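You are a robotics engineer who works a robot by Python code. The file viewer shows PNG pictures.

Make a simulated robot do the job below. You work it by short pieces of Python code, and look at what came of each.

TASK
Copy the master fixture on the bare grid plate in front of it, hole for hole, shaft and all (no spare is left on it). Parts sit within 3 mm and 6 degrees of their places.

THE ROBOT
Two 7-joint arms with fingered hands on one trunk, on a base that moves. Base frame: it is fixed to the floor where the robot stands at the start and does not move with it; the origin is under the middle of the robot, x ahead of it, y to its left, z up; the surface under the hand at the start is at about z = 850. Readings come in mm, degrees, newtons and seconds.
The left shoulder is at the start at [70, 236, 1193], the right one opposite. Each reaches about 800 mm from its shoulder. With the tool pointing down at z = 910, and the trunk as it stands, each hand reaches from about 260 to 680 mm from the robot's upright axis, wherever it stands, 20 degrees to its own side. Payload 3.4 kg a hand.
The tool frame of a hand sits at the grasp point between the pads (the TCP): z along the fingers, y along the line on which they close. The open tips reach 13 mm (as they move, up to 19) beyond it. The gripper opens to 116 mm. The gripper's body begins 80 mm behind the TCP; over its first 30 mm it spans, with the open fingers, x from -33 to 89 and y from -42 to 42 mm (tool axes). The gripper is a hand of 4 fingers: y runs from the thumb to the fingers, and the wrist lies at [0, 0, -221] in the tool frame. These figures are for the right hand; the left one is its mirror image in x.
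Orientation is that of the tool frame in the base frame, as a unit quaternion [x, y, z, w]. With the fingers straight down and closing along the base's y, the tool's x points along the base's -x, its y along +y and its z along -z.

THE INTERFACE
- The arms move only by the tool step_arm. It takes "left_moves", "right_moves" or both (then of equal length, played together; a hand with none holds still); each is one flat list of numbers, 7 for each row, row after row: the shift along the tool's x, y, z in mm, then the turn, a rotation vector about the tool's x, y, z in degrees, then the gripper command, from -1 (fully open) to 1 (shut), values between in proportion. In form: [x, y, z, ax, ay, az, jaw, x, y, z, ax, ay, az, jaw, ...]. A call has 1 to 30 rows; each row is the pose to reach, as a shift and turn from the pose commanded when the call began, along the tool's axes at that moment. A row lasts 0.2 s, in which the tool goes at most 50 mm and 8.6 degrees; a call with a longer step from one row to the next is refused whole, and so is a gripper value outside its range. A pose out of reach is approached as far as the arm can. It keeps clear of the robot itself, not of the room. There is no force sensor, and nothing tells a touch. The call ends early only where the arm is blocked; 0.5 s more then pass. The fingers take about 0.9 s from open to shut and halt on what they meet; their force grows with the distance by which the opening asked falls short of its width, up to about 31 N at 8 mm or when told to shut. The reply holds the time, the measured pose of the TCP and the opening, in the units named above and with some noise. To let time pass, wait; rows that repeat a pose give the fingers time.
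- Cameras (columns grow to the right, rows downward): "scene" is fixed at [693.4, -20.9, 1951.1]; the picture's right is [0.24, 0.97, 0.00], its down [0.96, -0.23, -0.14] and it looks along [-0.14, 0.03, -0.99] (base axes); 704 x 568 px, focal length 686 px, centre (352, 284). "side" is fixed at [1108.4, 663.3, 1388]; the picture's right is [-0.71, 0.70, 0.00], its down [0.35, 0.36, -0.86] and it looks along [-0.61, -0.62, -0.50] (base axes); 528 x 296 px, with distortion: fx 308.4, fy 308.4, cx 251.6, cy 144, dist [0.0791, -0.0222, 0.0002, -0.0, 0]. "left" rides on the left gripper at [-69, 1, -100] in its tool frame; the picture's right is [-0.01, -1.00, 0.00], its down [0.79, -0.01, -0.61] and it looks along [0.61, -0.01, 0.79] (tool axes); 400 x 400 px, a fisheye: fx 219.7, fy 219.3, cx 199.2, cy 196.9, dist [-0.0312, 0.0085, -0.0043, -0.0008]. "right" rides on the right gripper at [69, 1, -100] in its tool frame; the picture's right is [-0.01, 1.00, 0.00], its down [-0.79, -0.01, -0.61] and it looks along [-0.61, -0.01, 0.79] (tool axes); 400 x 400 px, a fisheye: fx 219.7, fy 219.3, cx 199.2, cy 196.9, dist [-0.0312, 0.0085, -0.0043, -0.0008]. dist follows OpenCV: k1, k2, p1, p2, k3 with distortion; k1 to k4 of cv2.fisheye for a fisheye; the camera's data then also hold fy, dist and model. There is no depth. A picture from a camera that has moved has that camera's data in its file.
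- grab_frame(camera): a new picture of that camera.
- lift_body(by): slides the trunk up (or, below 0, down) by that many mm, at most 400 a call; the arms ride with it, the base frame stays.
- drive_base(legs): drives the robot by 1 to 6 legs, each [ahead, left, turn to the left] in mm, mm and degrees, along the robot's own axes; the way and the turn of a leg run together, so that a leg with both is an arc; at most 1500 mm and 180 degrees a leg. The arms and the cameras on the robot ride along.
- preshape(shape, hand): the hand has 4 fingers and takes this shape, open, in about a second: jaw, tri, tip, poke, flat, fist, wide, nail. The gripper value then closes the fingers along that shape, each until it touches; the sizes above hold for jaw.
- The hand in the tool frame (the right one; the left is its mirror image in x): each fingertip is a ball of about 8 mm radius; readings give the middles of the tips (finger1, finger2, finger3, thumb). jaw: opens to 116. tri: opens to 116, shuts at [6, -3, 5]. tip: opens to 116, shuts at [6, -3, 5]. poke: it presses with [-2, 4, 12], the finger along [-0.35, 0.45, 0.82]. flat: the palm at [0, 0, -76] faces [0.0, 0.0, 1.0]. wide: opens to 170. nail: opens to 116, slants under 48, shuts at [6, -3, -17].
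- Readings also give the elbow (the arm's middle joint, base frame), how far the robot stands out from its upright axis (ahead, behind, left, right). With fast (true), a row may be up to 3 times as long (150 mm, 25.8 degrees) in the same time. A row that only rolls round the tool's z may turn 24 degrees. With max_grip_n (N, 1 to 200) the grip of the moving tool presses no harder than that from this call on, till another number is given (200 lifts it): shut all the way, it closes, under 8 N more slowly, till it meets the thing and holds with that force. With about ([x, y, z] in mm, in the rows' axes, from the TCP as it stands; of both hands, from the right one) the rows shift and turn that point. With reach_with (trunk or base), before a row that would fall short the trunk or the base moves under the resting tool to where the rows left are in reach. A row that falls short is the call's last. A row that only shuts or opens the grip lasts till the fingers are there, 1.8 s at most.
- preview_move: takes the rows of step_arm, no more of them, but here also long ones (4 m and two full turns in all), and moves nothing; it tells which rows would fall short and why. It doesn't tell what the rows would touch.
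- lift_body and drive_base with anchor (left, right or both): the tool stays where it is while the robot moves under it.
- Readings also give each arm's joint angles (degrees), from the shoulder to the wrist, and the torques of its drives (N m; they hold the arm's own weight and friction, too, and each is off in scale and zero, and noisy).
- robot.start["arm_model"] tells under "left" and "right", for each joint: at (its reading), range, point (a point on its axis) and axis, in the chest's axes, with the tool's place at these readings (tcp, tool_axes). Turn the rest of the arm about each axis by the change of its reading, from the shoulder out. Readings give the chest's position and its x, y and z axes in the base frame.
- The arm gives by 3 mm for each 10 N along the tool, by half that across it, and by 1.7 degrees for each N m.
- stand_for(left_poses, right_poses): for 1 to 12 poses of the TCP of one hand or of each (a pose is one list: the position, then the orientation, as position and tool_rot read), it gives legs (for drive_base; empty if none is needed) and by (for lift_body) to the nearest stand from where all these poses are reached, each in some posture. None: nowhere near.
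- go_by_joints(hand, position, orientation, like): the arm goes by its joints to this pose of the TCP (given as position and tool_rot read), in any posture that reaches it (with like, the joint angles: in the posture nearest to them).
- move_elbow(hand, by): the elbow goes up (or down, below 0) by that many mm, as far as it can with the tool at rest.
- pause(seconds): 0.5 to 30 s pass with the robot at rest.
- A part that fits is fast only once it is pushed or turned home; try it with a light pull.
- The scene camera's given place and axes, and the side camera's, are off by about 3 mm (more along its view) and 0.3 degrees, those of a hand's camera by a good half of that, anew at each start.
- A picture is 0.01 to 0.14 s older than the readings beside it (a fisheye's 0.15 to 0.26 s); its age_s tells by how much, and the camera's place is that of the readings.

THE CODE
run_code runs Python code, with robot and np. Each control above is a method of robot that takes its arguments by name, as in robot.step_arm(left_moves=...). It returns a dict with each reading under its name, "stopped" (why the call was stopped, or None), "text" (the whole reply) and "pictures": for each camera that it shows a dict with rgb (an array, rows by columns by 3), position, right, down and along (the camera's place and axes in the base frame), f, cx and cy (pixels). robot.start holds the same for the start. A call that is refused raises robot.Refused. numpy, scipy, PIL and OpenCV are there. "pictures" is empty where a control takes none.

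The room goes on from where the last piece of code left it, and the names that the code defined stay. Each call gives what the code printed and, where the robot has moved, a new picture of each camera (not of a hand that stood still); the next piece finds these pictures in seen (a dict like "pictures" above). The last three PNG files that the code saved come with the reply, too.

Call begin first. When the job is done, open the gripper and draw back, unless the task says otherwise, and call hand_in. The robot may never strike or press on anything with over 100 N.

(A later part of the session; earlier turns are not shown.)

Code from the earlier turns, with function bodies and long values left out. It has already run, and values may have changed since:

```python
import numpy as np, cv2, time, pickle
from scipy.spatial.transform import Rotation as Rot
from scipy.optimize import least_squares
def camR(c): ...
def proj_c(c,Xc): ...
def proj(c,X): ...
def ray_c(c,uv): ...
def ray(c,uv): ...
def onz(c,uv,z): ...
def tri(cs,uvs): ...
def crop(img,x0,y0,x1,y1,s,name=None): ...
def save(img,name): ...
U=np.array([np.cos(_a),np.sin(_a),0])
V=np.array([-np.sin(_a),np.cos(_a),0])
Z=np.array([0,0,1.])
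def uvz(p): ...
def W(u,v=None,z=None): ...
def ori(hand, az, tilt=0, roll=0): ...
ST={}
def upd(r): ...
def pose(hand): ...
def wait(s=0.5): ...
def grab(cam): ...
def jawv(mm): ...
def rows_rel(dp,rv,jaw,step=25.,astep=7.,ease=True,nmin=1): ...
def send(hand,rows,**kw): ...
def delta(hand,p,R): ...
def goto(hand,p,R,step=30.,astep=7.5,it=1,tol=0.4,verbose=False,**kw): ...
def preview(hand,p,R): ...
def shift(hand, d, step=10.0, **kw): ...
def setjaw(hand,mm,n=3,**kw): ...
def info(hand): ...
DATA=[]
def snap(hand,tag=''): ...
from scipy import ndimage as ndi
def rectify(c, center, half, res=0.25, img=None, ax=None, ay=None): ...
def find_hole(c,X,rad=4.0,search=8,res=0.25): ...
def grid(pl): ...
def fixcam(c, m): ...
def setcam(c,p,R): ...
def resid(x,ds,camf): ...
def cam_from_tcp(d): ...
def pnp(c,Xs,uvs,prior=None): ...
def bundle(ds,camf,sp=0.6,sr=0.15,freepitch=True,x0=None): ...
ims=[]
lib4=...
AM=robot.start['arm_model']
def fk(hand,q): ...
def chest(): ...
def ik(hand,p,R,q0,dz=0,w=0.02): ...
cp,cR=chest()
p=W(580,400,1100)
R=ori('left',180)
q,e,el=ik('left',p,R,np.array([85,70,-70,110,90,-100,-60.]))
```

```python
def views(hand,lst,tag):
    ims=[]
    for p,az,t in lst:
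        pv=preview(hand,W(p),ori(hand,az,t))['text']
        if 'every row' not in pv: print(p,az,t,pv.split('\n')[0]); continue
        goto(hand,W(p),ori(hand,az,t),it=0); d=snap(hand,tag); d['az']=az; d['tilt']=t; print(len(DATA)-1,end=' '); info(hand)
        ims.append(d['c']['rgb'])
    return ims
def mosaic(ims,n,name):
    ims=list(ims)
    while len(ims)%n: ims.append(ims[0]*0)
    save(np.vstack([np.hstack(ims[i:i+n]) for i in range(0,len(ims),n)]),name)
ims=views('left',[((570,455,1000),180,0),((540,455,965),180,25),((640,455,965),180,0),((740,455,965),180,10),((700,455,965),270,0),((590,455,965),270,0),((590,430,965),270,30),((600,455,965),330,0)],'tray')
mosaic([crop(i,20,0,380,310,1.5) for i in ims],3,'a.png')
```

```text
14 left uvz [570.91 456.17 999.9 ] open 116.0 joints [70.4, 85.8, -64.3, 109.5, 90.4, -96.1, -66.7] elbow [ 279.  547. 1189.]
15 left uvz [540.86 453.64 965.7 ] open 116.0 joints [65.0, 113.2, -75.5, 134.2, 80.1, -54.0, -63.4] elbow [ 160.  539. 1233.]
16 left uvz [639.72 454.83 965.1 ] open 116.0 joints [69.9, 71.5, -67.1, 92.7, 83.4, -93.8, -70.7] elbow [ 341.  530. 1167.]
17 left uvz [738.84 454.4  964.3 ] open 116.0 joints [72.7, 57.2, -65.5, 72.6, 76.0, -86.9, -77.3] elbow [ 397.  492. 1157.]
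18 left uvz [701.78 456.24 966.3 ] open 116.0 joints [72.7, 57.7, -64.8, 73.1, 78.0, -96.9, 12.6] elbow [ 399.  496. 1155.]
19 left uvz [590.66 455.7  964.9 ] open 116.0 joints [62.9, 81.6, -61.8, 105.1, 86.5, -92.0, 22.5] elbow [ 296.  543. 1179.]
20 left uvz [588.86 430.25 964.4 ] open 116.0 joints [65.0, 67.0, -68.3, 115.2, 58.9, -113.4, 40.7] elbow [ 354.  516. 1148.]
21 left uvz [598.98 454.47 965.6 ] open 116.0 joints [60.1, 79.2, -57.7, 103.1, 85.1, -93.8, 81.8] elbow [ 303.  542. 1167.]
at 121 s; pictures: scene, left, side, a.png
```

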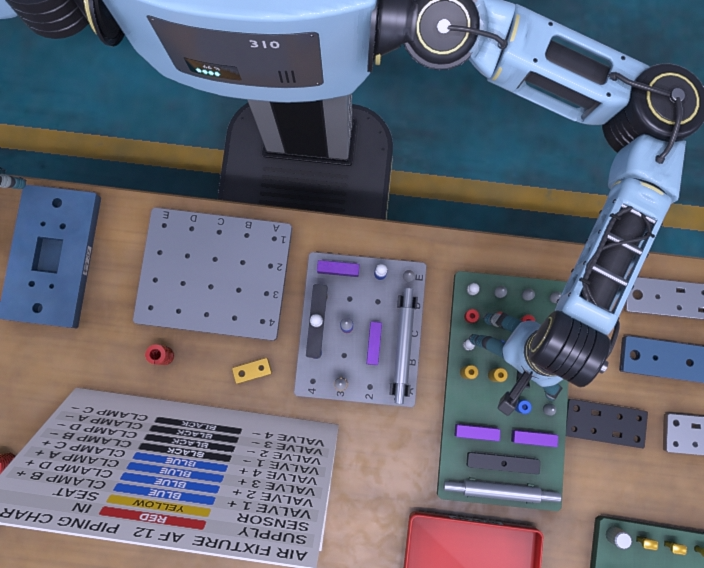

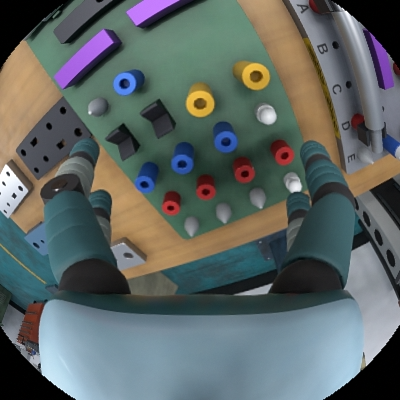

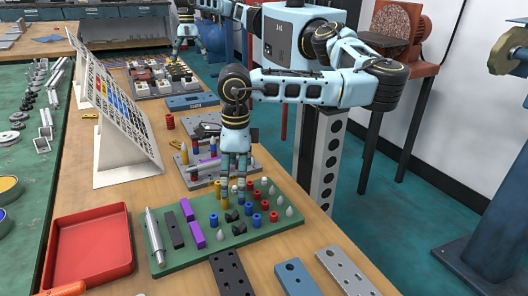

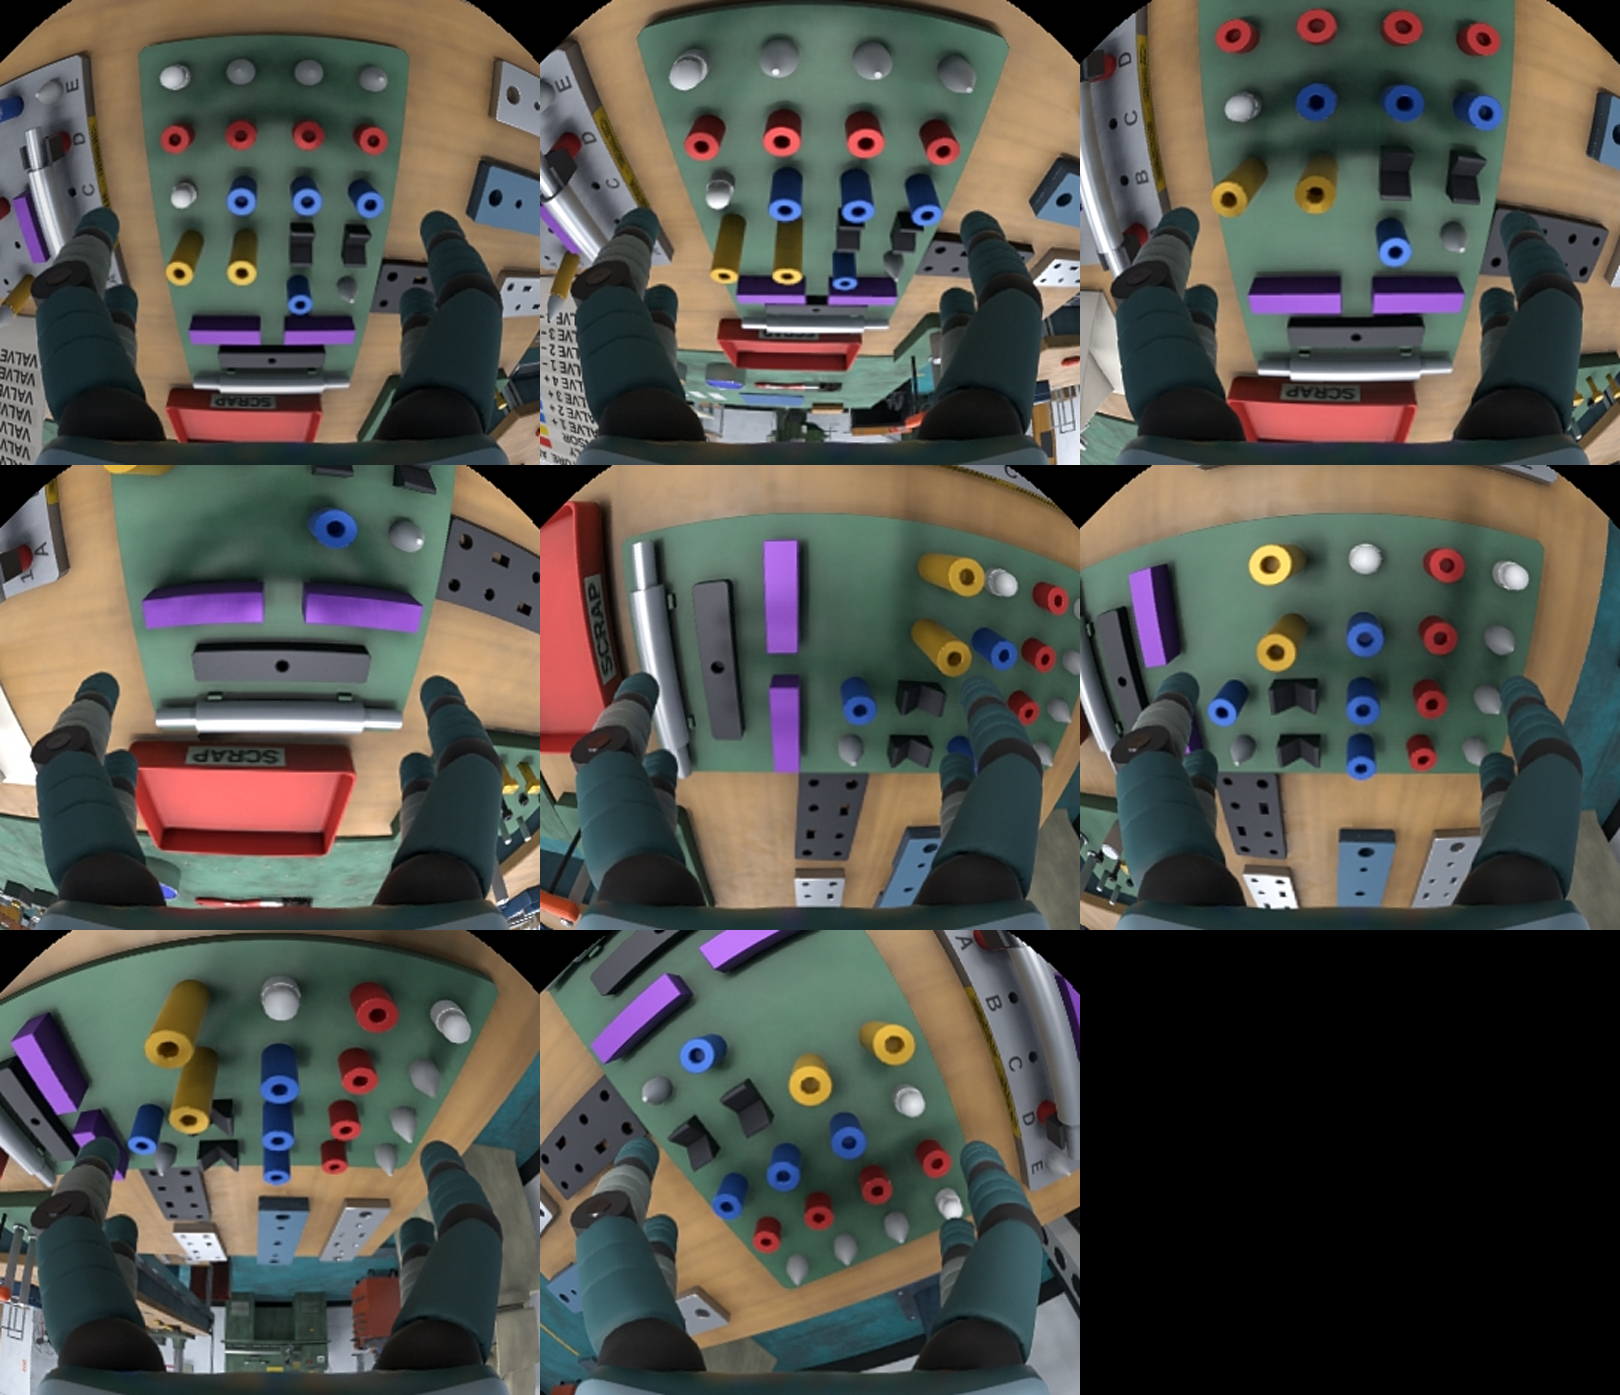

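```python
goto('left',W(580,430,1030),ori('left',240,0),it=0)
ims=views('left',[((560,300,1020),130,10)],'master')
ims+=views('left',[((560,100,1030),180,0)],'plate')
ims+=views('left',[((540,-20,1000),180,0),((550,-20,940),180,0),((520,-20,920),180,30),((510,-20,950),230,-15),((510,-30,940),270,0),((510,-10,930),270,30),((510,-20,950),320,10),((510,-20,950),180,-20),((510,-30,950),130,15),((510,-30,950),90,-15),((510,-30,950),60,15)],'plate')
mosaic(ims,4,'a.png')
```

```text
22 left uvz [ 560.02  298.97 1017.8 ] open 116.0 joints [64.0, 76.0, -53.8, 127.6, 91.7, -92.0, -90.5] elbow [ 316.  537. 1172.]
23 left uvz [ 560.68  100.1  1031.6 ] open 116.0 joints [88.5, 30.0, -78.4, 110.9, 92.6, -100.8, -9.2] elbow [ 483.  389. 1195.]
24 left uvz [540.06 -19.57 999.5 ] open 116.0 joints [88.3, 7.4, -83.3, 97.5, 89.2, -96.4, -0.1] elbow [ 507.  288. 1190.]
25 left uvz [548.95 -20.59 939.9 ] open 116.0 joints [83.0, 7.2, -88.4, 95.1, 83.1, -91.1, -2.4] elbow [ 507.  281. 1160.]
26 left uvz [518.64 -19.49 920.4 ] open 116.0 joints [85.5, 3.2, -103.1, 116.6, 52.8, -93.2, 26.4] elbow [ 505.  265. 1171.]
27 left uvz [511.83 -18.88 948.8 ] open 116.0 joints [72.1, 15.1, -78.5, 103.6, 84.8, -89.5, 46.0] elbow [ 491.  320. 1118.]
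28 left uvz [510.69 -31.85 941.4 ] open 116.0 joints [76.0, 4.8, -83.9, 100.3, 76.9, -97.4, 94.0] elbow [ 502.  271. 1131.]
29 left uvz [511.63  -9.59 931.5 ] open 116.0 joints [90.0, -14.9, -103.2, 77.6, 93.9, -106.6, 92.2] elbow [ 491.  178. 1193.]
30 left uvz [508.17 -20.53 947.9 ] open 116.0 joints [89.5, 1.9, -95.4, 92.1, 96.8, -91.4, 139.8] elbow [ 508.  258. 1198.]
31 left uvz [510.56 -20.09 950.7 ] open 116.0 joints [79.5, 5.9, -86.7, 86.5, 99.1, -94.6, -8.9] elbow [ 502.  277. 1155.]
32 left uvz [510.24 -30.32 948.3 ] open 116.0 joints [85.5, 14.8, -93.4, 116.2, 72.2, -78.4, -37.3] elbow [ 506.  321. 1177.]
33 left uvz [507.83 -27.79 951.1 ] open 116.0 joints [89.7, -6.6, -95.9, 88.2, 90.9, -99.3, -85.0] elbow [ 501.  216. 1197.]
34 left uvz [511.78 -31.03 951.9 ] open 116.0 joints [81.2, 15.5, -88.4, 104.2, 89.5, -78.4, -122.4] elbow [ 504.  322. 1161.]
at 165 s; pictures: scene, left, side, a.png
```

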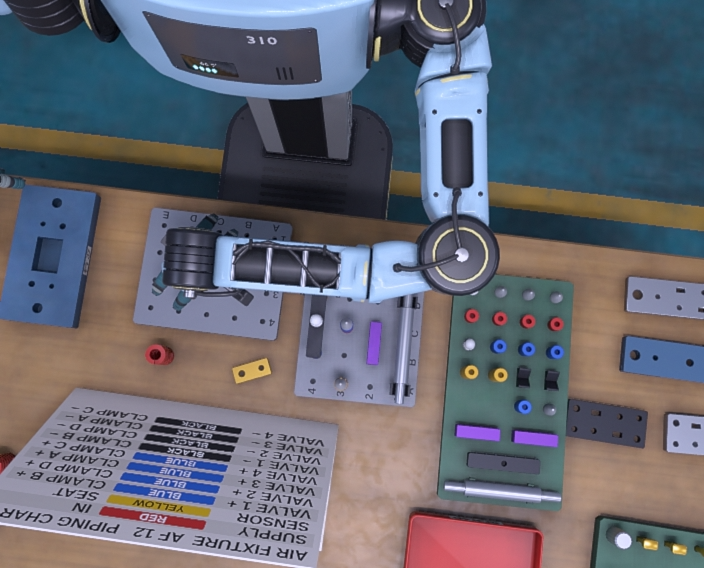

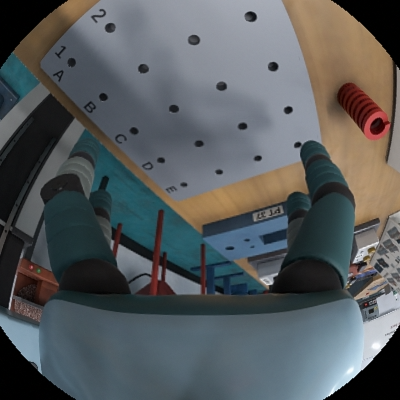

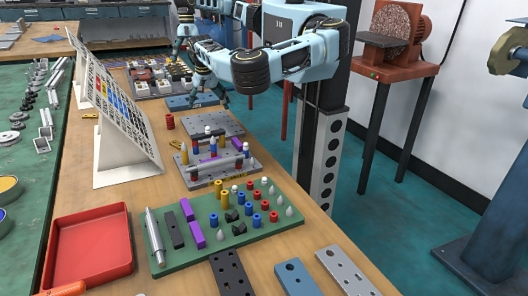

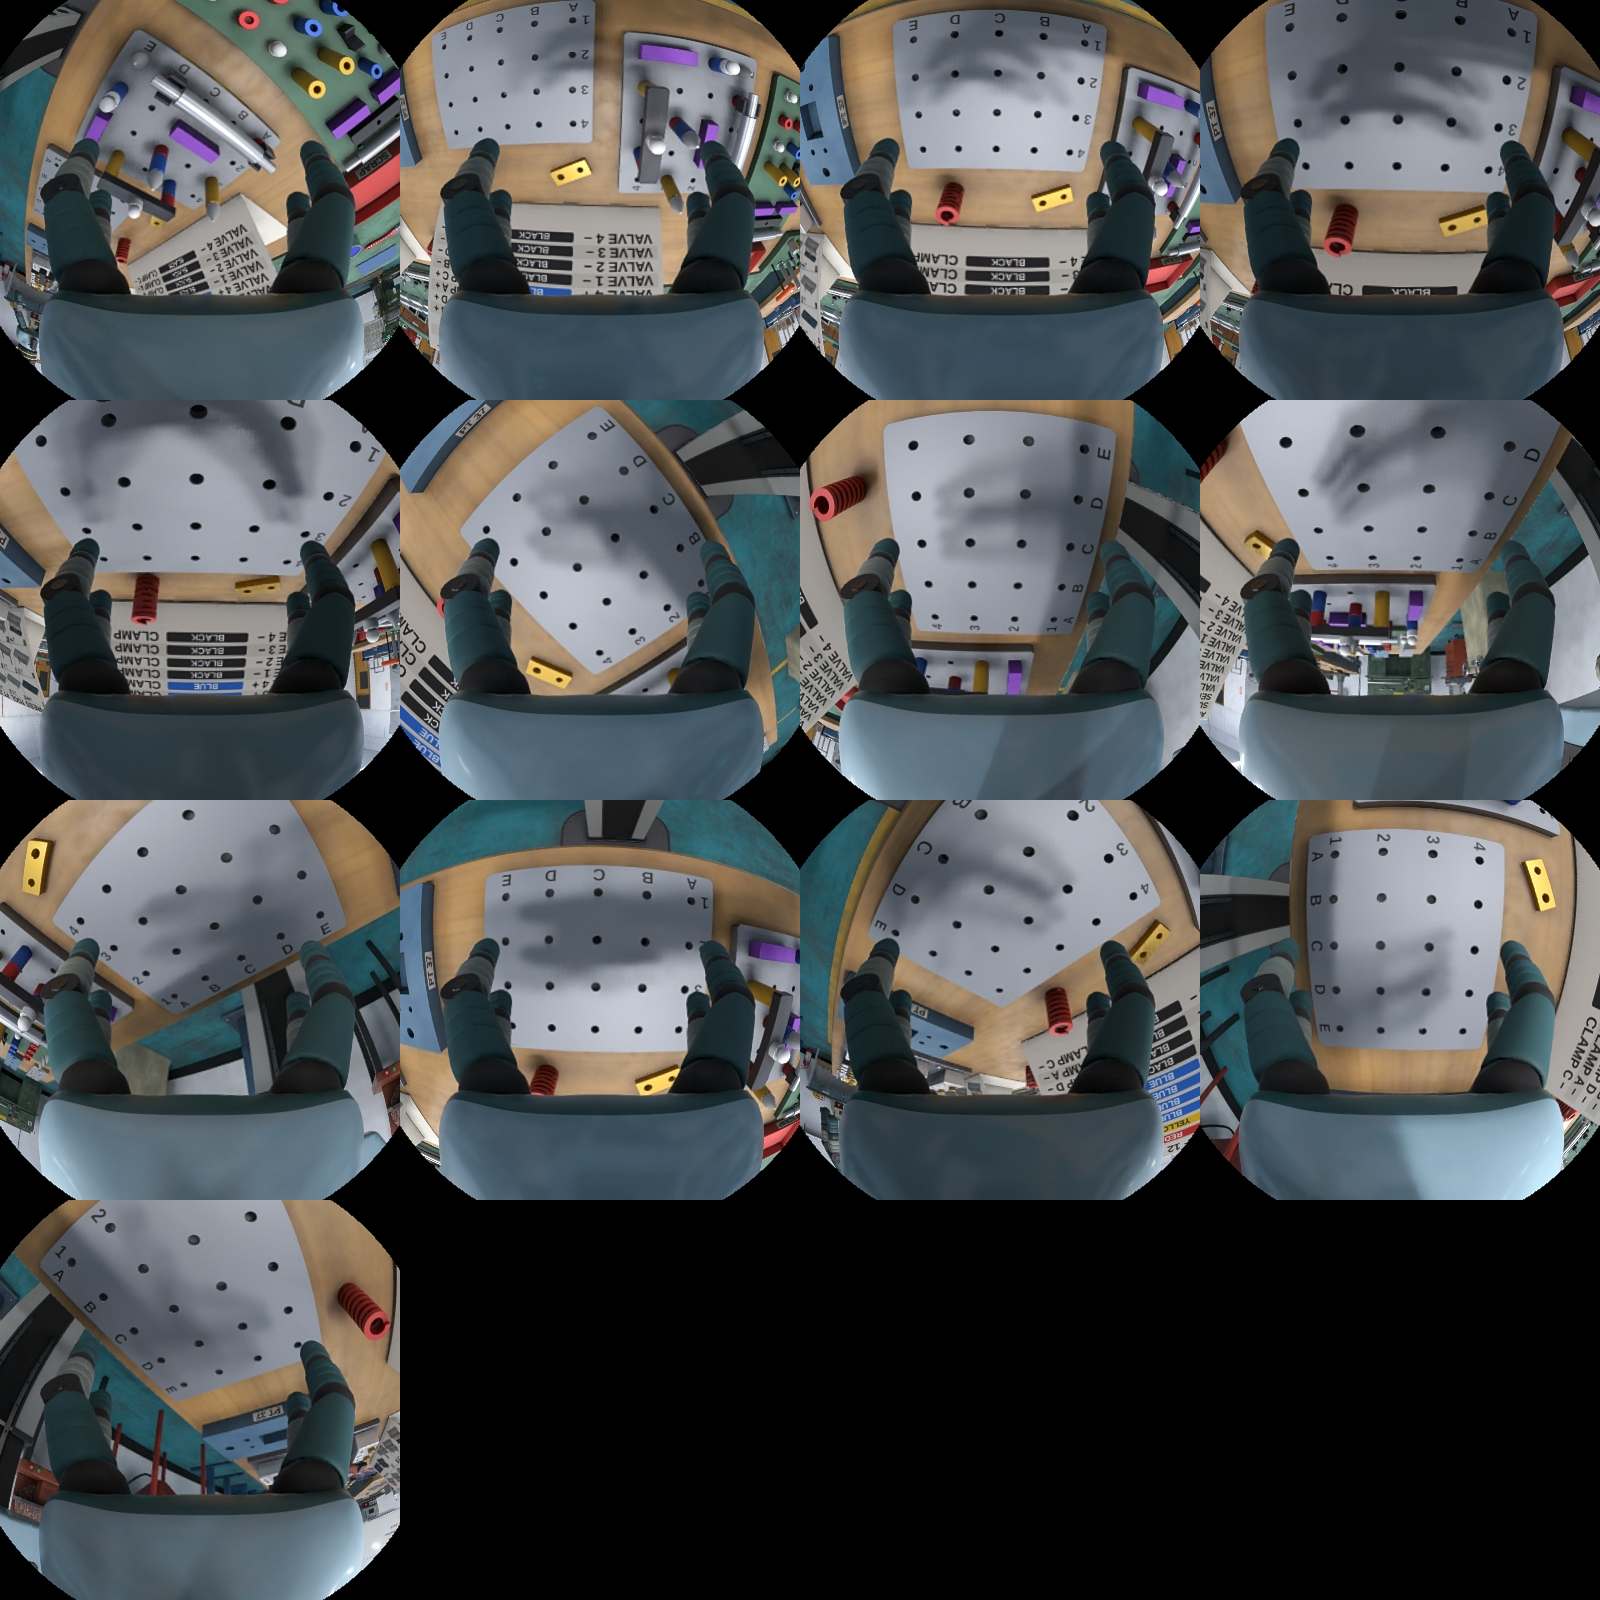

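```python
pl0=[448,68.5,865,-0.8,45]; G=grid(pl0)
DL=[d for d in DATA if d['hand']=='left' and d['tag']=='plate']
DR=[d for d in DATA if d['hand']=='right' and d['tag']=='plate']
for d in DL:
    d['h']={}
    for k,X in G.items():
        h=find_hole(d['c'],X,rad=4.2)
        if h and h['rms']<0.3: d['h'][k]=h
    ks=list(d['h']); c,m,rms=pnp(d['c'],np.array([G[k] for k in ks]),np.array([d['h'][k]['uv'] for k in ks]))
    e=np.linalg.norm(proj(c,[G[k] for k in ks])-np.array([d['h'][k]['uv'] for k in ks]),axis=1)
    for k,ee in zip(ks,e):
        if ee>0.4: del d['h'][k]
    print(len(d['h']),m,round(rms,2),np.mean([h['r'] for h in d['h'].values()]).round(2),d['r']['chest position'])
for nm,f in [('cam',lambda d:d['c']),('tcp',cam_from_tcp)]:
  for fp in (True,False):
    x,sd=bundle(DL,f,sp=0.45,sr=0.1,freepitch=fp); print(nm,x[:11],'\n sd',sd[:11]); 
  print(x[11:].reshape(-1,6), x[11:].reshape(-1,6).std(0))
for d in DL:
    a=d['c']; b=cam_from_tcp(d); print(uvz(a['position']-b['position']), np.degrees(Rot.from_matrix(camR(b).T@camR(a)).as_rotvec()))
```

```text
20 [-0.65  4.05  1.42  0.06  0.14 -0.03] 0.06 4.05 [170.6, -19.6, 1197.7]
20 [ 0.36  2.67  2.09 -0.19 -0.02 -0.14] 0.09 4.09 [169.5, -19.6, 1192.1]
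20 [ 0.44  2.47  2.91 -0.11 -0.01 -0.16] 0.1 4.17 [169.6, -19.6, 1192.1]
20 [-0.54  1.26  0.67 -0.18  0.05 -0.12] 0.11 4.03 [169.8, -21.2, 1198.9]
20 [-0.57  2.72  1.58 -0.03 -0.01 -0.05] 0.08 4.13 [168.4, -19.9, 1195.8]
20 [-1.52  1.6   1.47 -0.14  0.27  0.09] 0.08 4.1 [169.0, -21.1, 1196.1]
16 [-1.85  1.16 -0.02 -0.19  0.08 -0.05] 0.1 4.02 [169.1, -21.0, 1197.8]
19 [-1.17 -0.66 -0.51 -0.23  0.08 -0.11] 0.12 4.09 [169.8, -21.3, 1201.3]
19 [-0.29  3.84  1.65 -0.19  0.01 -0.18] 0.07 4.11 [169.5, -20.6, 1204.4]
19 [ 1.57  2.05  2.12 -0.21  0.02 -0.18] 0.1 4.09 [169.5, -19.3, 1200.7]
19 [ 1.61  1.49  0.81  0.03 -0.02 -0.07] 0.09 4.16 [169.4, -19.8, 1200.7]
17 [ 0.14  0.86 -0.67 -0.22 -0.02 -0.09] 0.11 4.07 [169.3, -20.3, 1203.3]
cam [446.59  68.29 867.37  -0.84  44.94  -0.1    2.8   -0.7   -0.14   0.02  -0.07] 
 sd [0.3  0.32 0.57 0.11 0.13 0.2  0.37 0.52 0.03 0.08 0.08]
cam [446.5   68.41 867.25  -0.84  45.    -0.08   2.82  -0.87  -0.14   0.02  -0.07] 
 sd [0.22 0.2  0.51 0.11 0.   0.2  0.37 0.39 0.03 0.08 0.08]
[[-0.2   0.62 -0.43  0.07  0.02 -0.01]
 [ 0.16  0.01  0.23 -0.04 -0.03 -0.02]
 [ 0.34 -0.28  1.01  0.02 -0.03 -0.04]
 [-0.5  -0.07 -0.77 -0.03 -0.01 -0.04]
 [ 0.58 -0.33 -0.06  0.1  -0.02  0.06]
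 [ 0.41  0.05  0.48  0.    0.18  0.16]
 [-0.1   0.37 -0.13 -0.04  0.02  0.03]
 [ 0.11 -0.89 -0.28 -0.03  0.02 -0.02]
 [-0.29  0.2  -0.09 -0.04 -0.02 -0.07]
 [ 0.35  0.43  0.88 -0.07 -0.01 -0.07]
 [ 0.08 -0.46 -0.39  0.15 -0.03  0.04]
 [-0.92  0.36 -0.44 -0.08 -0.09 -0.02]] [0.41 0.42 0.52 0.07 0.06 0.06]
tcp [448.    68.37 865.6   -0.89  44.8    0.42   2.65   0.26   0.18  -0.16   0.05] 
 sd [0.3  0.32 0.57 0.11 0.13 0.2  0.37 0.52 0.03 0.08 0.08]
tcp [447.7   68.77 865.2   -0.9   45.     0.47   2.72  -0.28   0.17  -0.16   0.05] 
 sd [0.23 0.2  0.51 0.11 0.   0.2  0.37 0.38 0.03 0.08 0.08]
[[-0.21  1.24 -0.32 -0.    0.02  0.08]
 [ 0.08 -0.37 -0.91  0.08  0.03  0.  ]
 [-0.35  0.38 -0.67  0.03 -0.04 -0.02]
 [-0.16  0.31  0.82 -0.02 -0.   -0.  ]
 [-0.28 -0.79 -0.83  0.07 -0.1  -0.02]
 [-0.36 -0.36  0.57  0.1   0.18 -0.02]
 [ 0.57 -0.21  0.15 -0.05  0.02 -0.02]
 [-0.84  0.45  0.19 -0.16  0.05  0.01]
 [ 0.86 -0.1   0.87  0.01 -0.03 -0.02]
 [-0.02 -0.76 -1.36 -0.05  0.06 -0.02]
 [ 0.65  1.13  0.48  0.03 -0.01 -0.09]
 [ 0.06 -0.92  1.   -0.04 -0.17  0.12]] [0.46 0.69 0.76 0.07 0.08 0.05]
[ 0.   -0.    2.08] [ 0.32 -0.1   0.22]
[-2.06 -0.07  2.19] [ 0.38 -0.05  0.12]
[-1.36 -0.56  3.29] [ 0.33 -0.13  0.11]
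[1.   0.53 1.48] [ 0.34 -0.12  0.13]
[-1.31 -1.16  1.98] [ 0.24 -0.23 -0.01]
[-0.77 -0.27  1.22] [ 0.42 -0.13 -0.11]
[-2.32  0.2   1.05] [ 0.31 -0.15  0.04]
[-2.02  1.26  2.32] [ 0.22 -0.07  0.14]
[-1.07  1.75  0.44] [ 0.37 -0.27  0.1 ]
[-2.63  1.45  1.9 ] [ 0.26 -0.04  0.17]
[ 0.3  -2.53  1.34] [ 0.27 -0.21 -0.1 ]
[-0.   -1.72 -0.38] [ 0.32 -0.27  0.19]
at 165 s; pictures: none, as the robot has not moved
```

```python
PL=[447.3,68.5,866,-0.85,45]; G=grid(PL)
def avgcam(cs,ws=None):
    ws=np.ones(len(cs)) if ws is None else np.array(ws,float)
    p=sum(w*c['position'] for w,c in zip(ws,cs))/ws.sum(); R=Rot.from_matrix(np.array([camR(c) for c in cs])).mean(ws).as_matrix()
    return setcam(cs[0],p,R)
def reldiff(a,b):
    Ra=Rot.from_matrix(camR(a)).as_matrix(); return np.r_[Ra.T@(b['position']-a['position']),np.degrees(Rot.from_matrix(Ra.T@camR(b)).as_rotvec())]
MNT={}
for h,ds in (('left',DL),('right',DR)):
    for d in ds:
        ks=list(d['h']); d['cp'],m,rms=pnp(d['c'],np.array([G[k] for k in ks]),np.array([d['h'][k]['uv'] for k in ks]))
    for nm,f in [('cam',lambda d:d['c']),('tcp',cam_from_tcp)]:
        ms=np.array([reldiff(f(d),d['cp']) for d in ds]); MNT[h,nm]=ms.mean(0); print(h,nm,ms.mean(0),ms.std(0))
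def fused(d):
    h=d['hand']; return avgcam([fixcam(d['c'],MNT[h,'cam']),fixcam(cam_from_tcp(d),MNT[h,'tcp'])],[1.2,1])
for ds in (DL,DR):
    print(np.array([np.r_[uvz(fused(d)['position']-d['cp']['position']),reldiff(d['cp'],fused(d))[3:]] for d in ds]).std(0))
# camera in tool
TC={}
for h in ('left','right'):
    d0=dict(hand=h,c=DATA[0]['c'],r={h+'_position':[0,0,0],h+'_tool_rot':[0,0,0,1]})
    TC[h]=fixcam(cam_from_tcp(d0),MNT[h,'tcp']); print(h,TC[h]['position'])
def tool_from_cam(h,c):
    R=camR(c)@camR(TC[h]).T; return c['position']-R@TC[h]['position'],R
DT=[d for d in DATA if d['tag']=='tray']
for d in DT: d['cf']=fused(d)
ims=[]
for i in (0,2,5):
    ims.append(rectify(DT[i]['cf'],W(600,455,886),(140,100),0.4))
save(np.hstack(ims),'a.png')
```

```text
left cam [-0.13  2.35  0.22 -0.13  0.02 -0.06] [0.62 0.85 0.75 0.1  0.08 0.07]
left tcp [ 0.32  3.19 -0.95  0.18 -0.13  0.03] [0.63 1.01 0.88 0.1  0.12 0.08]
right cam [-0.5   0.06  2.09  0.01  0.03  0.02] [0.7  0.65 0.53 0.12 0.06 0.05]
right tcp [-0.95  0.5   2.8   0.29  0.19 -0.12] [0.4  0.46 0.51 0.14 0.05 0.06]
[0.52 0.37 0.47 0.1  0.1  0.06]
[0.3  0.48 0.33 0.12 0.04 0.05]
left [ -67.06    0.66 -102.71]
right [ 66.9    0.02 -98.09]
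at 165 s; pictures: a.png
```

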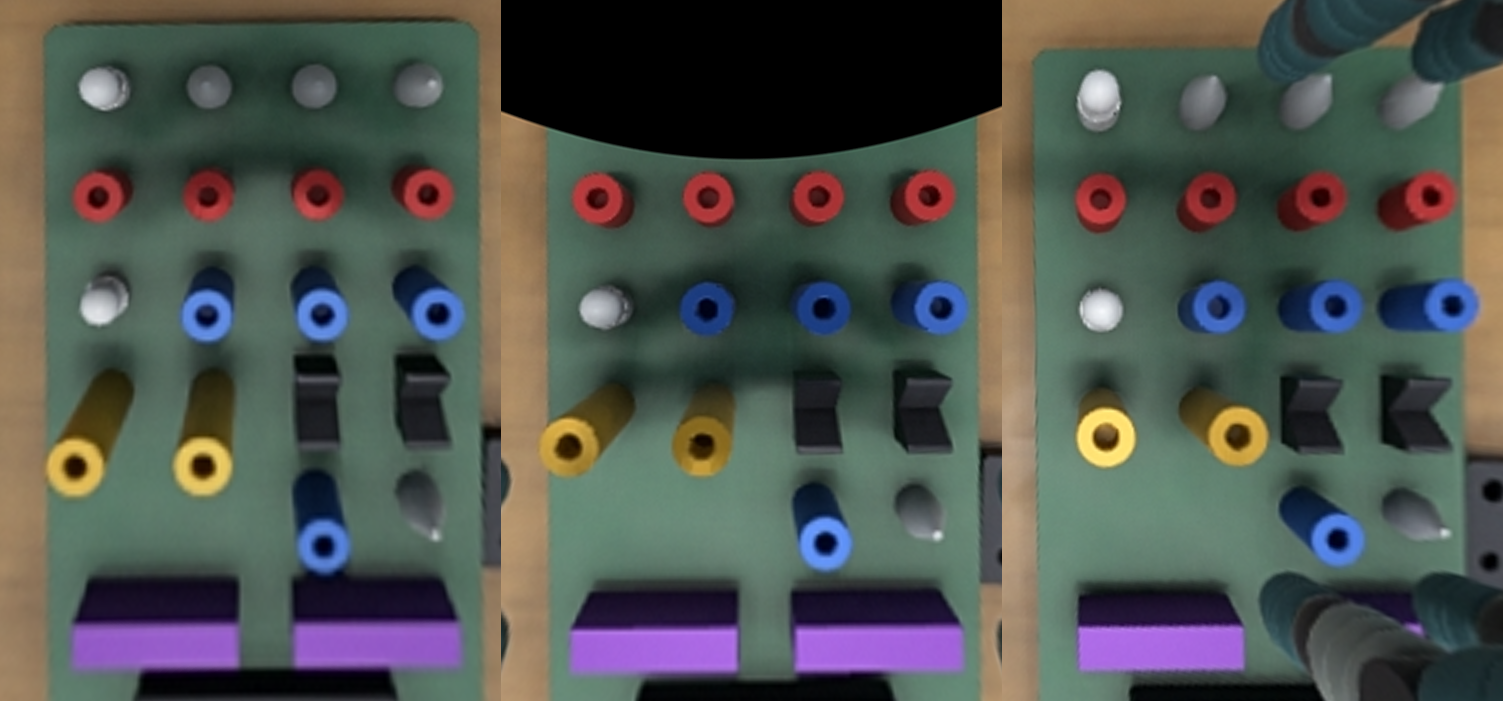

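```python
def find_ring(c,X,search=6,res=0.25,rad=4.3,ro=9.5,thr=0.55):
    # hole in the top face of a spacer
    uv=proj(c,X)[0]
    if not(10<uv[0]<390 and 10<uv[1]<390): return None
    half=search+ro+1
    g=rectify(c,X,half,res).astype(np.float32).max(2)
    k=int(8/res); yy,xx=np.mgrid[-k:k+1,-k:k+1]*res; rr=np.hypot(xx,yy)
    T=np.clip((rr-rad)/1.2+0.5,0,1).astype(np.float32); M=((rr<8)&(rr>2.0)).astype(np.float32)
    m=np.nan_to_num(cv2.matchTemplate(g,T,cv2.TM_CCOEFF_NORMED,mask=M)); iy,ix=np.unravel_index(m.argmax(),m.shape)
    if m.max()<thr: return None
    cy,cx=iy+k,ix+k
    for _ in range(3):
        th=np.arange(48)*2*np.pi/48; rs=np.arange(rad-1.8,rad+2.2,0.1)
        pr=ndi.map_coordinates(g,[cy+np.sin(th)[:,None]*rs/res,cx+np.cos(th)[:,None]*rs/res],order=1,mode='nearest')
        d=ndi.gaussian_filter1d(pr,2,axis=1,order=1); w=np.sqrt(np.clip(d.max(1),0,None)); d=np.clip(d-0.4*d.max(1,keepdims=True),0,None)+1e-9
        re=(d*rs).sum(1)/d.sum(1)
        A=np.c_[np.ones(48),np.cos(th),np.sin(th)]; s=np.linalg.lstsq(A*w[:,None],re*w,rcond=None)[0]
        cx+=s[1]/res; cy+=s[2]/res
    Xn=np.array(X)+(cy*res-half)*U+(cx*res-half)*V
    return dict(X=Xn,uv=proj(c,Xn)[0],r=s[0],score=m.max(),rms=np.sqrt(np.sum(w**2*(re-A@s)**2)/np.sum(w**2)))
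TP={}
for j in range(4): TP['R%d'%j]=W(539.5-0.5*j,394.5+44*j,886)
for j in (1,2,3): TP['B%d'%j]=W(583.5-0.5*j,394.5+44*j,896)
for j in (0,1): TP['Y%d'%j]=W(627.5-0.5*j,395+44*j,916)
TP['B4']=W(670.5,484,896)
obs=[]
for i,d in enumerate(DT):
    for k,X in TP.items():
        h=find_ring(d['cf'],X)
        if h and h['rms']<0.25 and 3.7<h['r']<4.9: obs.append((i,k,h['uv'],h['r']))
ks=list(TP); print(len(obs),{k:sum(o[1]==k for o in obs) for k in ks},np.mean([o[3] for o in obs]))
def f(x):
    Xs=x[:3*len(ks)].reshape(-1,3); E=x[3*len(ks):].reshape(-1,6); cs=[fixcam(d['cf'],e) for d,e in zip(DT,E)]
    return np.concatenate([(proj(cs[i],Xs[ks.index(k)])[0]-uv)/0.2 for i,k,uv,_ in obs]+[E[:,:3].ravel()/0.5,E[:,3:].ravel()/0.1])
s=least_squares(f,np.r_[np.ravel([TP[k] for k in ks]),np.zeros(6*len(DT))],loss='soft_l1',f_scale=2)
for k,X in zip(ks,s.x[:3*len(ks)].reshape(-1,3)): TP[k]=X; print(k,uvz(X))
E=s.x[3*len(ks):].reshape(-1,6); print(E, np.sqrt(np.mean(s.fun[:2*len(obs)]**2))*0.2)
for d,e in zip(DT,E): d['cp']=fixcam(d['cf'],e)
```

```text
68 {'R0': 7, 'R1': 7, 'R2': 7, 'R3': 6, 'B1': 7, 'B2': 6, 'B3': 6, 'Y0': 7, 'Y1': 7, 'B4': 8} 4.132976646613286
R0 [539.33 394.12 886.45]
R1 [538.99 438.06 886.41]
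R2 [538.57 482.1  886.3 ]
R3 [538.28 526.21 886.12]
B1 [582.91 438.48 896.32]
B2 [582.57 482.49 896.24]
B3 [582.27 526.53 896.27]
Y0 [627.16 394.76 916.53]
Y1 [626.91 438.73 916.44]
B4 [670.51 483.03 896.42]
[[ 0.01  0.53  0.1  -0.03  0.    0.  ]
 [ 0.11 -0.22 -0.31 -0.01  0.03 -0.03]
 [ 0.24 -0.36  0.57  0.05  0.03 -0.  ]
 [-0.38  0.06  0.15 -0.02 -0.03 -0.03]
 [ 0.74 -0.05  0.39 -0.01 -0.04 -0.01]
 [ 0.18 -0.1  -0.15  0.02  0.02  0.08]
 [-0.17  0.07 -0.14 -0.04  0.02 -0.05]
 [-0.25  0.2  -0.9  -0.01 -0.02 -0.01]] 0.08992179105550133
at 165 s; pictures: none, as the robot has not moved
```

```python
def tray(i,j,z=866.3): return W(539.25+44*(i-1)-0.35*j,394.15+44*j+0.33*(i-1),z)
def gridimg(img,x0,y0,res,dx=1,step=10,sx=1,sy=1):
    # rows: x0+sx*res*i ; cols: y0+sy*res*j
    img=img.copy(); H,Wd=img.shape[:2]
    for x in np.arange(np.ceil(min(x0,x0+sx*res*H)/step)*step,max(x0,x0+sx*res*H),step):
        i=int(round((x-x0)/res/sx)); 
        if 0<=i<H: img[i,::3]=(255,255,0); cv2.putText(img,'%d'%x,(0,i-2),cv2.FONT_HERSHEY_SIMPLEX,0.35,(255,255,255),1)
    for y in np.arange(np.ceil(min(y0,y0+sy*res*Wd)/step)*step,max(y0,y0+sy*res*Wd),step):
        j=int(round((y-y0)/res/sy))
        if 0<=j<Wd: img[::3,j]=(255,255,0); cv2.putText(img,'%d'%y,(j+1,10),cv2.FONT_HERSHEY_SIMPLEX,0.35,(255,255,255),1)
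    return img
def topv(c,u,v,z,hu,hv,res=0.2,step=10): return gridimg(rectify(c,W(u,v,z),(hu,hv),res),u-hu,v-hv,res,step=step)
def sidev(c,X,hz=30,hy=20,res=0.15,ay=None,step=10):
    X=np.array(X)
    if ay is None:
        d=X-c['position']; d[2]=0; d/=np.linalg.norm(d); ay=np.cross(d,Z)
    return gridimg(rectify(c,X+Z*(hz-10),(hz,hy),res,ax=-Z,ay=ay),2*hz-10,-hy,res,sx=-1,step=step)
row1=[sidev(DT[1]['cp'],tray(2,0)),sidev(DT[6]['cp'],tray(0,3)),sidev(DT[6]['cp'],tray(0,2)),sidev(DT[6]['cp'],tray(3,3)-8*V,ay=-U),sidev(DT[5]['cp'],tray(3,3)-8*V,ay=-U),sidev(DT[0]['cp'],tray(4,3))]
save(np.hstack(row1),'a.png')
save(np.hstack([topv(DT[4]['cp'],755,460,886,65,100,0.25),topv(DT[3]['cp'],755,460,886,65,100,0.25)]),'b.png')
save(np.hstack([topv(DT[2]['cp'],626,505,886,25,40,0.15),topv(DT[5]['cp'],626,505,886,25,40,0.15),topv(DT[7]['cp'],626,505,886,25,40,0.15)]),'c.png')
```

```text
at 165 s; pictures: a.png, b.png, c.png
```

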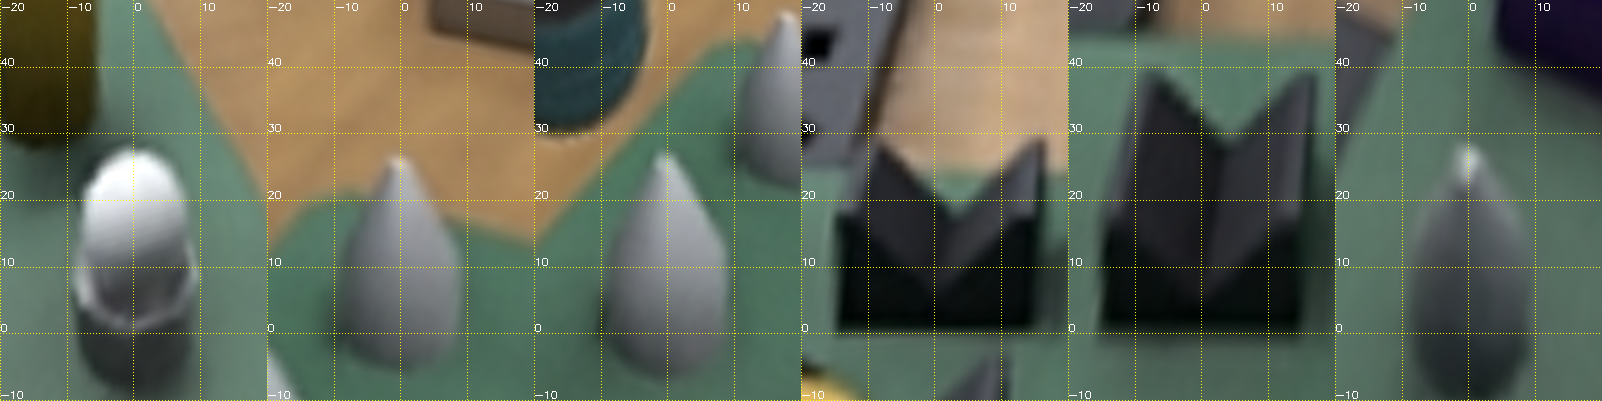

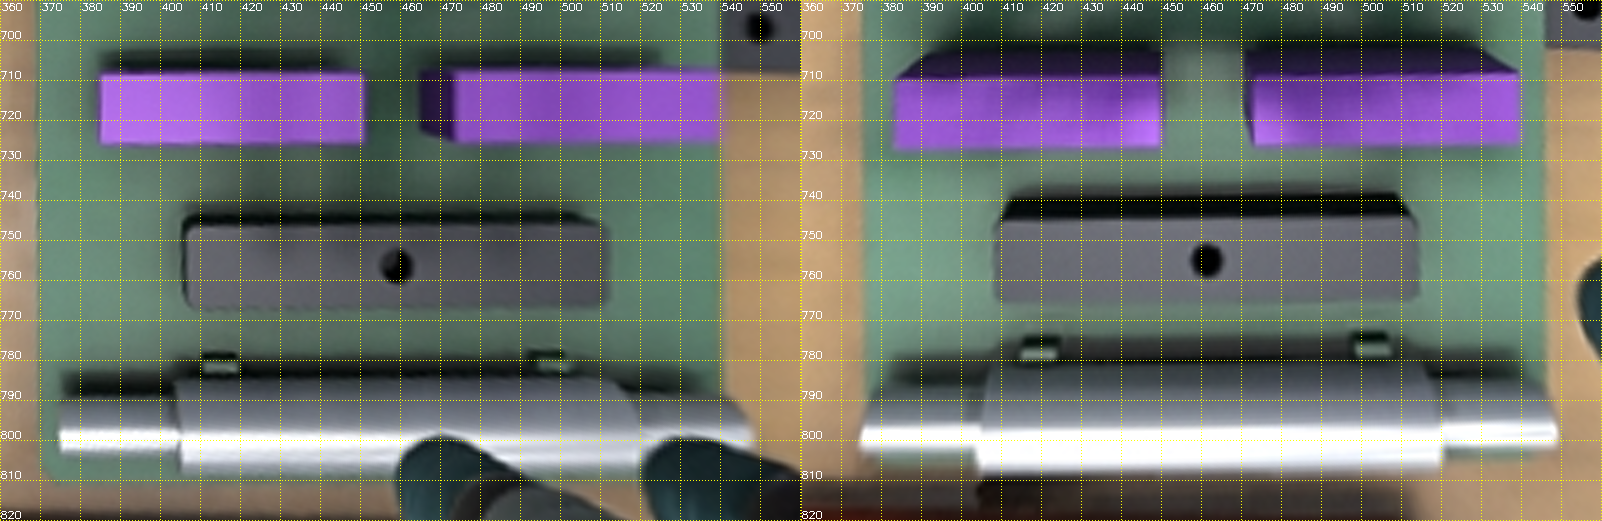

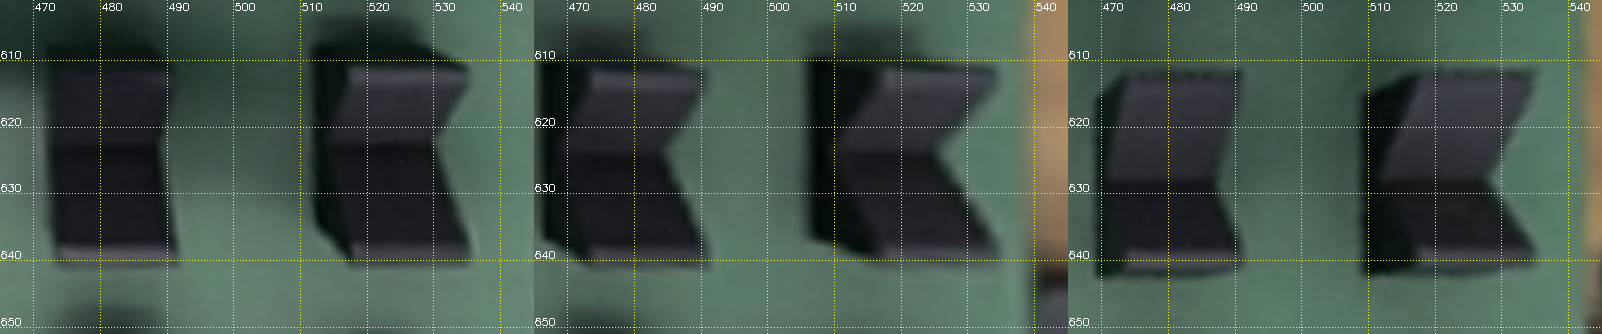

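```python
goto('left',W(540,-20,960),ori('left',180,0),it=0)
FI={}
for mm in (40,30,20,12):
    setjaw('left',mm); d=snap('left','finger'); FI[mm]=d; print(mm,d['r']['left_opening'],d['r']['left_fingertips'])
def toolcam(d): 
    c=dict(TC[d['hand']]); c['rgb']=d['c']['rgb']; return c
ex,ey,ez=np.eye(3)
out=[]
for mm in (30,20):
    c=toolcam(FI[mm])
    out.append(np.hstack([gridimg(rectify(c,np.array([x,0,-35.]),(55,80),0.2,ax=ez,ay=ey),-90,-80,0.2) for x in (-19,19)]))
save(np.vstack(out),'a.png')
```

```text
40 39.0 [[-18.0, 27.7, 5.0], [19.4, 27.9, 4.4], [19.3, -28.3, 5.7], [-19.2, -28.5, 4.8]]
30 30.0 [[-19.1, 22.9, 3.7], [18.3, 22.8, 3.6], [18.6, -22.2, 4.1], [-19.1, -23.0, 5.1]]
20 19.7 [[-19.2, 17.7, 3.8], [18.7, 18.5, 3.4], [18.7, -18.1, 3.7], [-19.6, -17.7, 5.2]]
12 13.1 [[-19.0, 12.7, 4.1], [18.9, 12.9, 3.6], [19.5, -13.1, 4.4], [-18.8, -13.7, 4.2]]
at 176 s; pictures: scene, left, side, a.png
```

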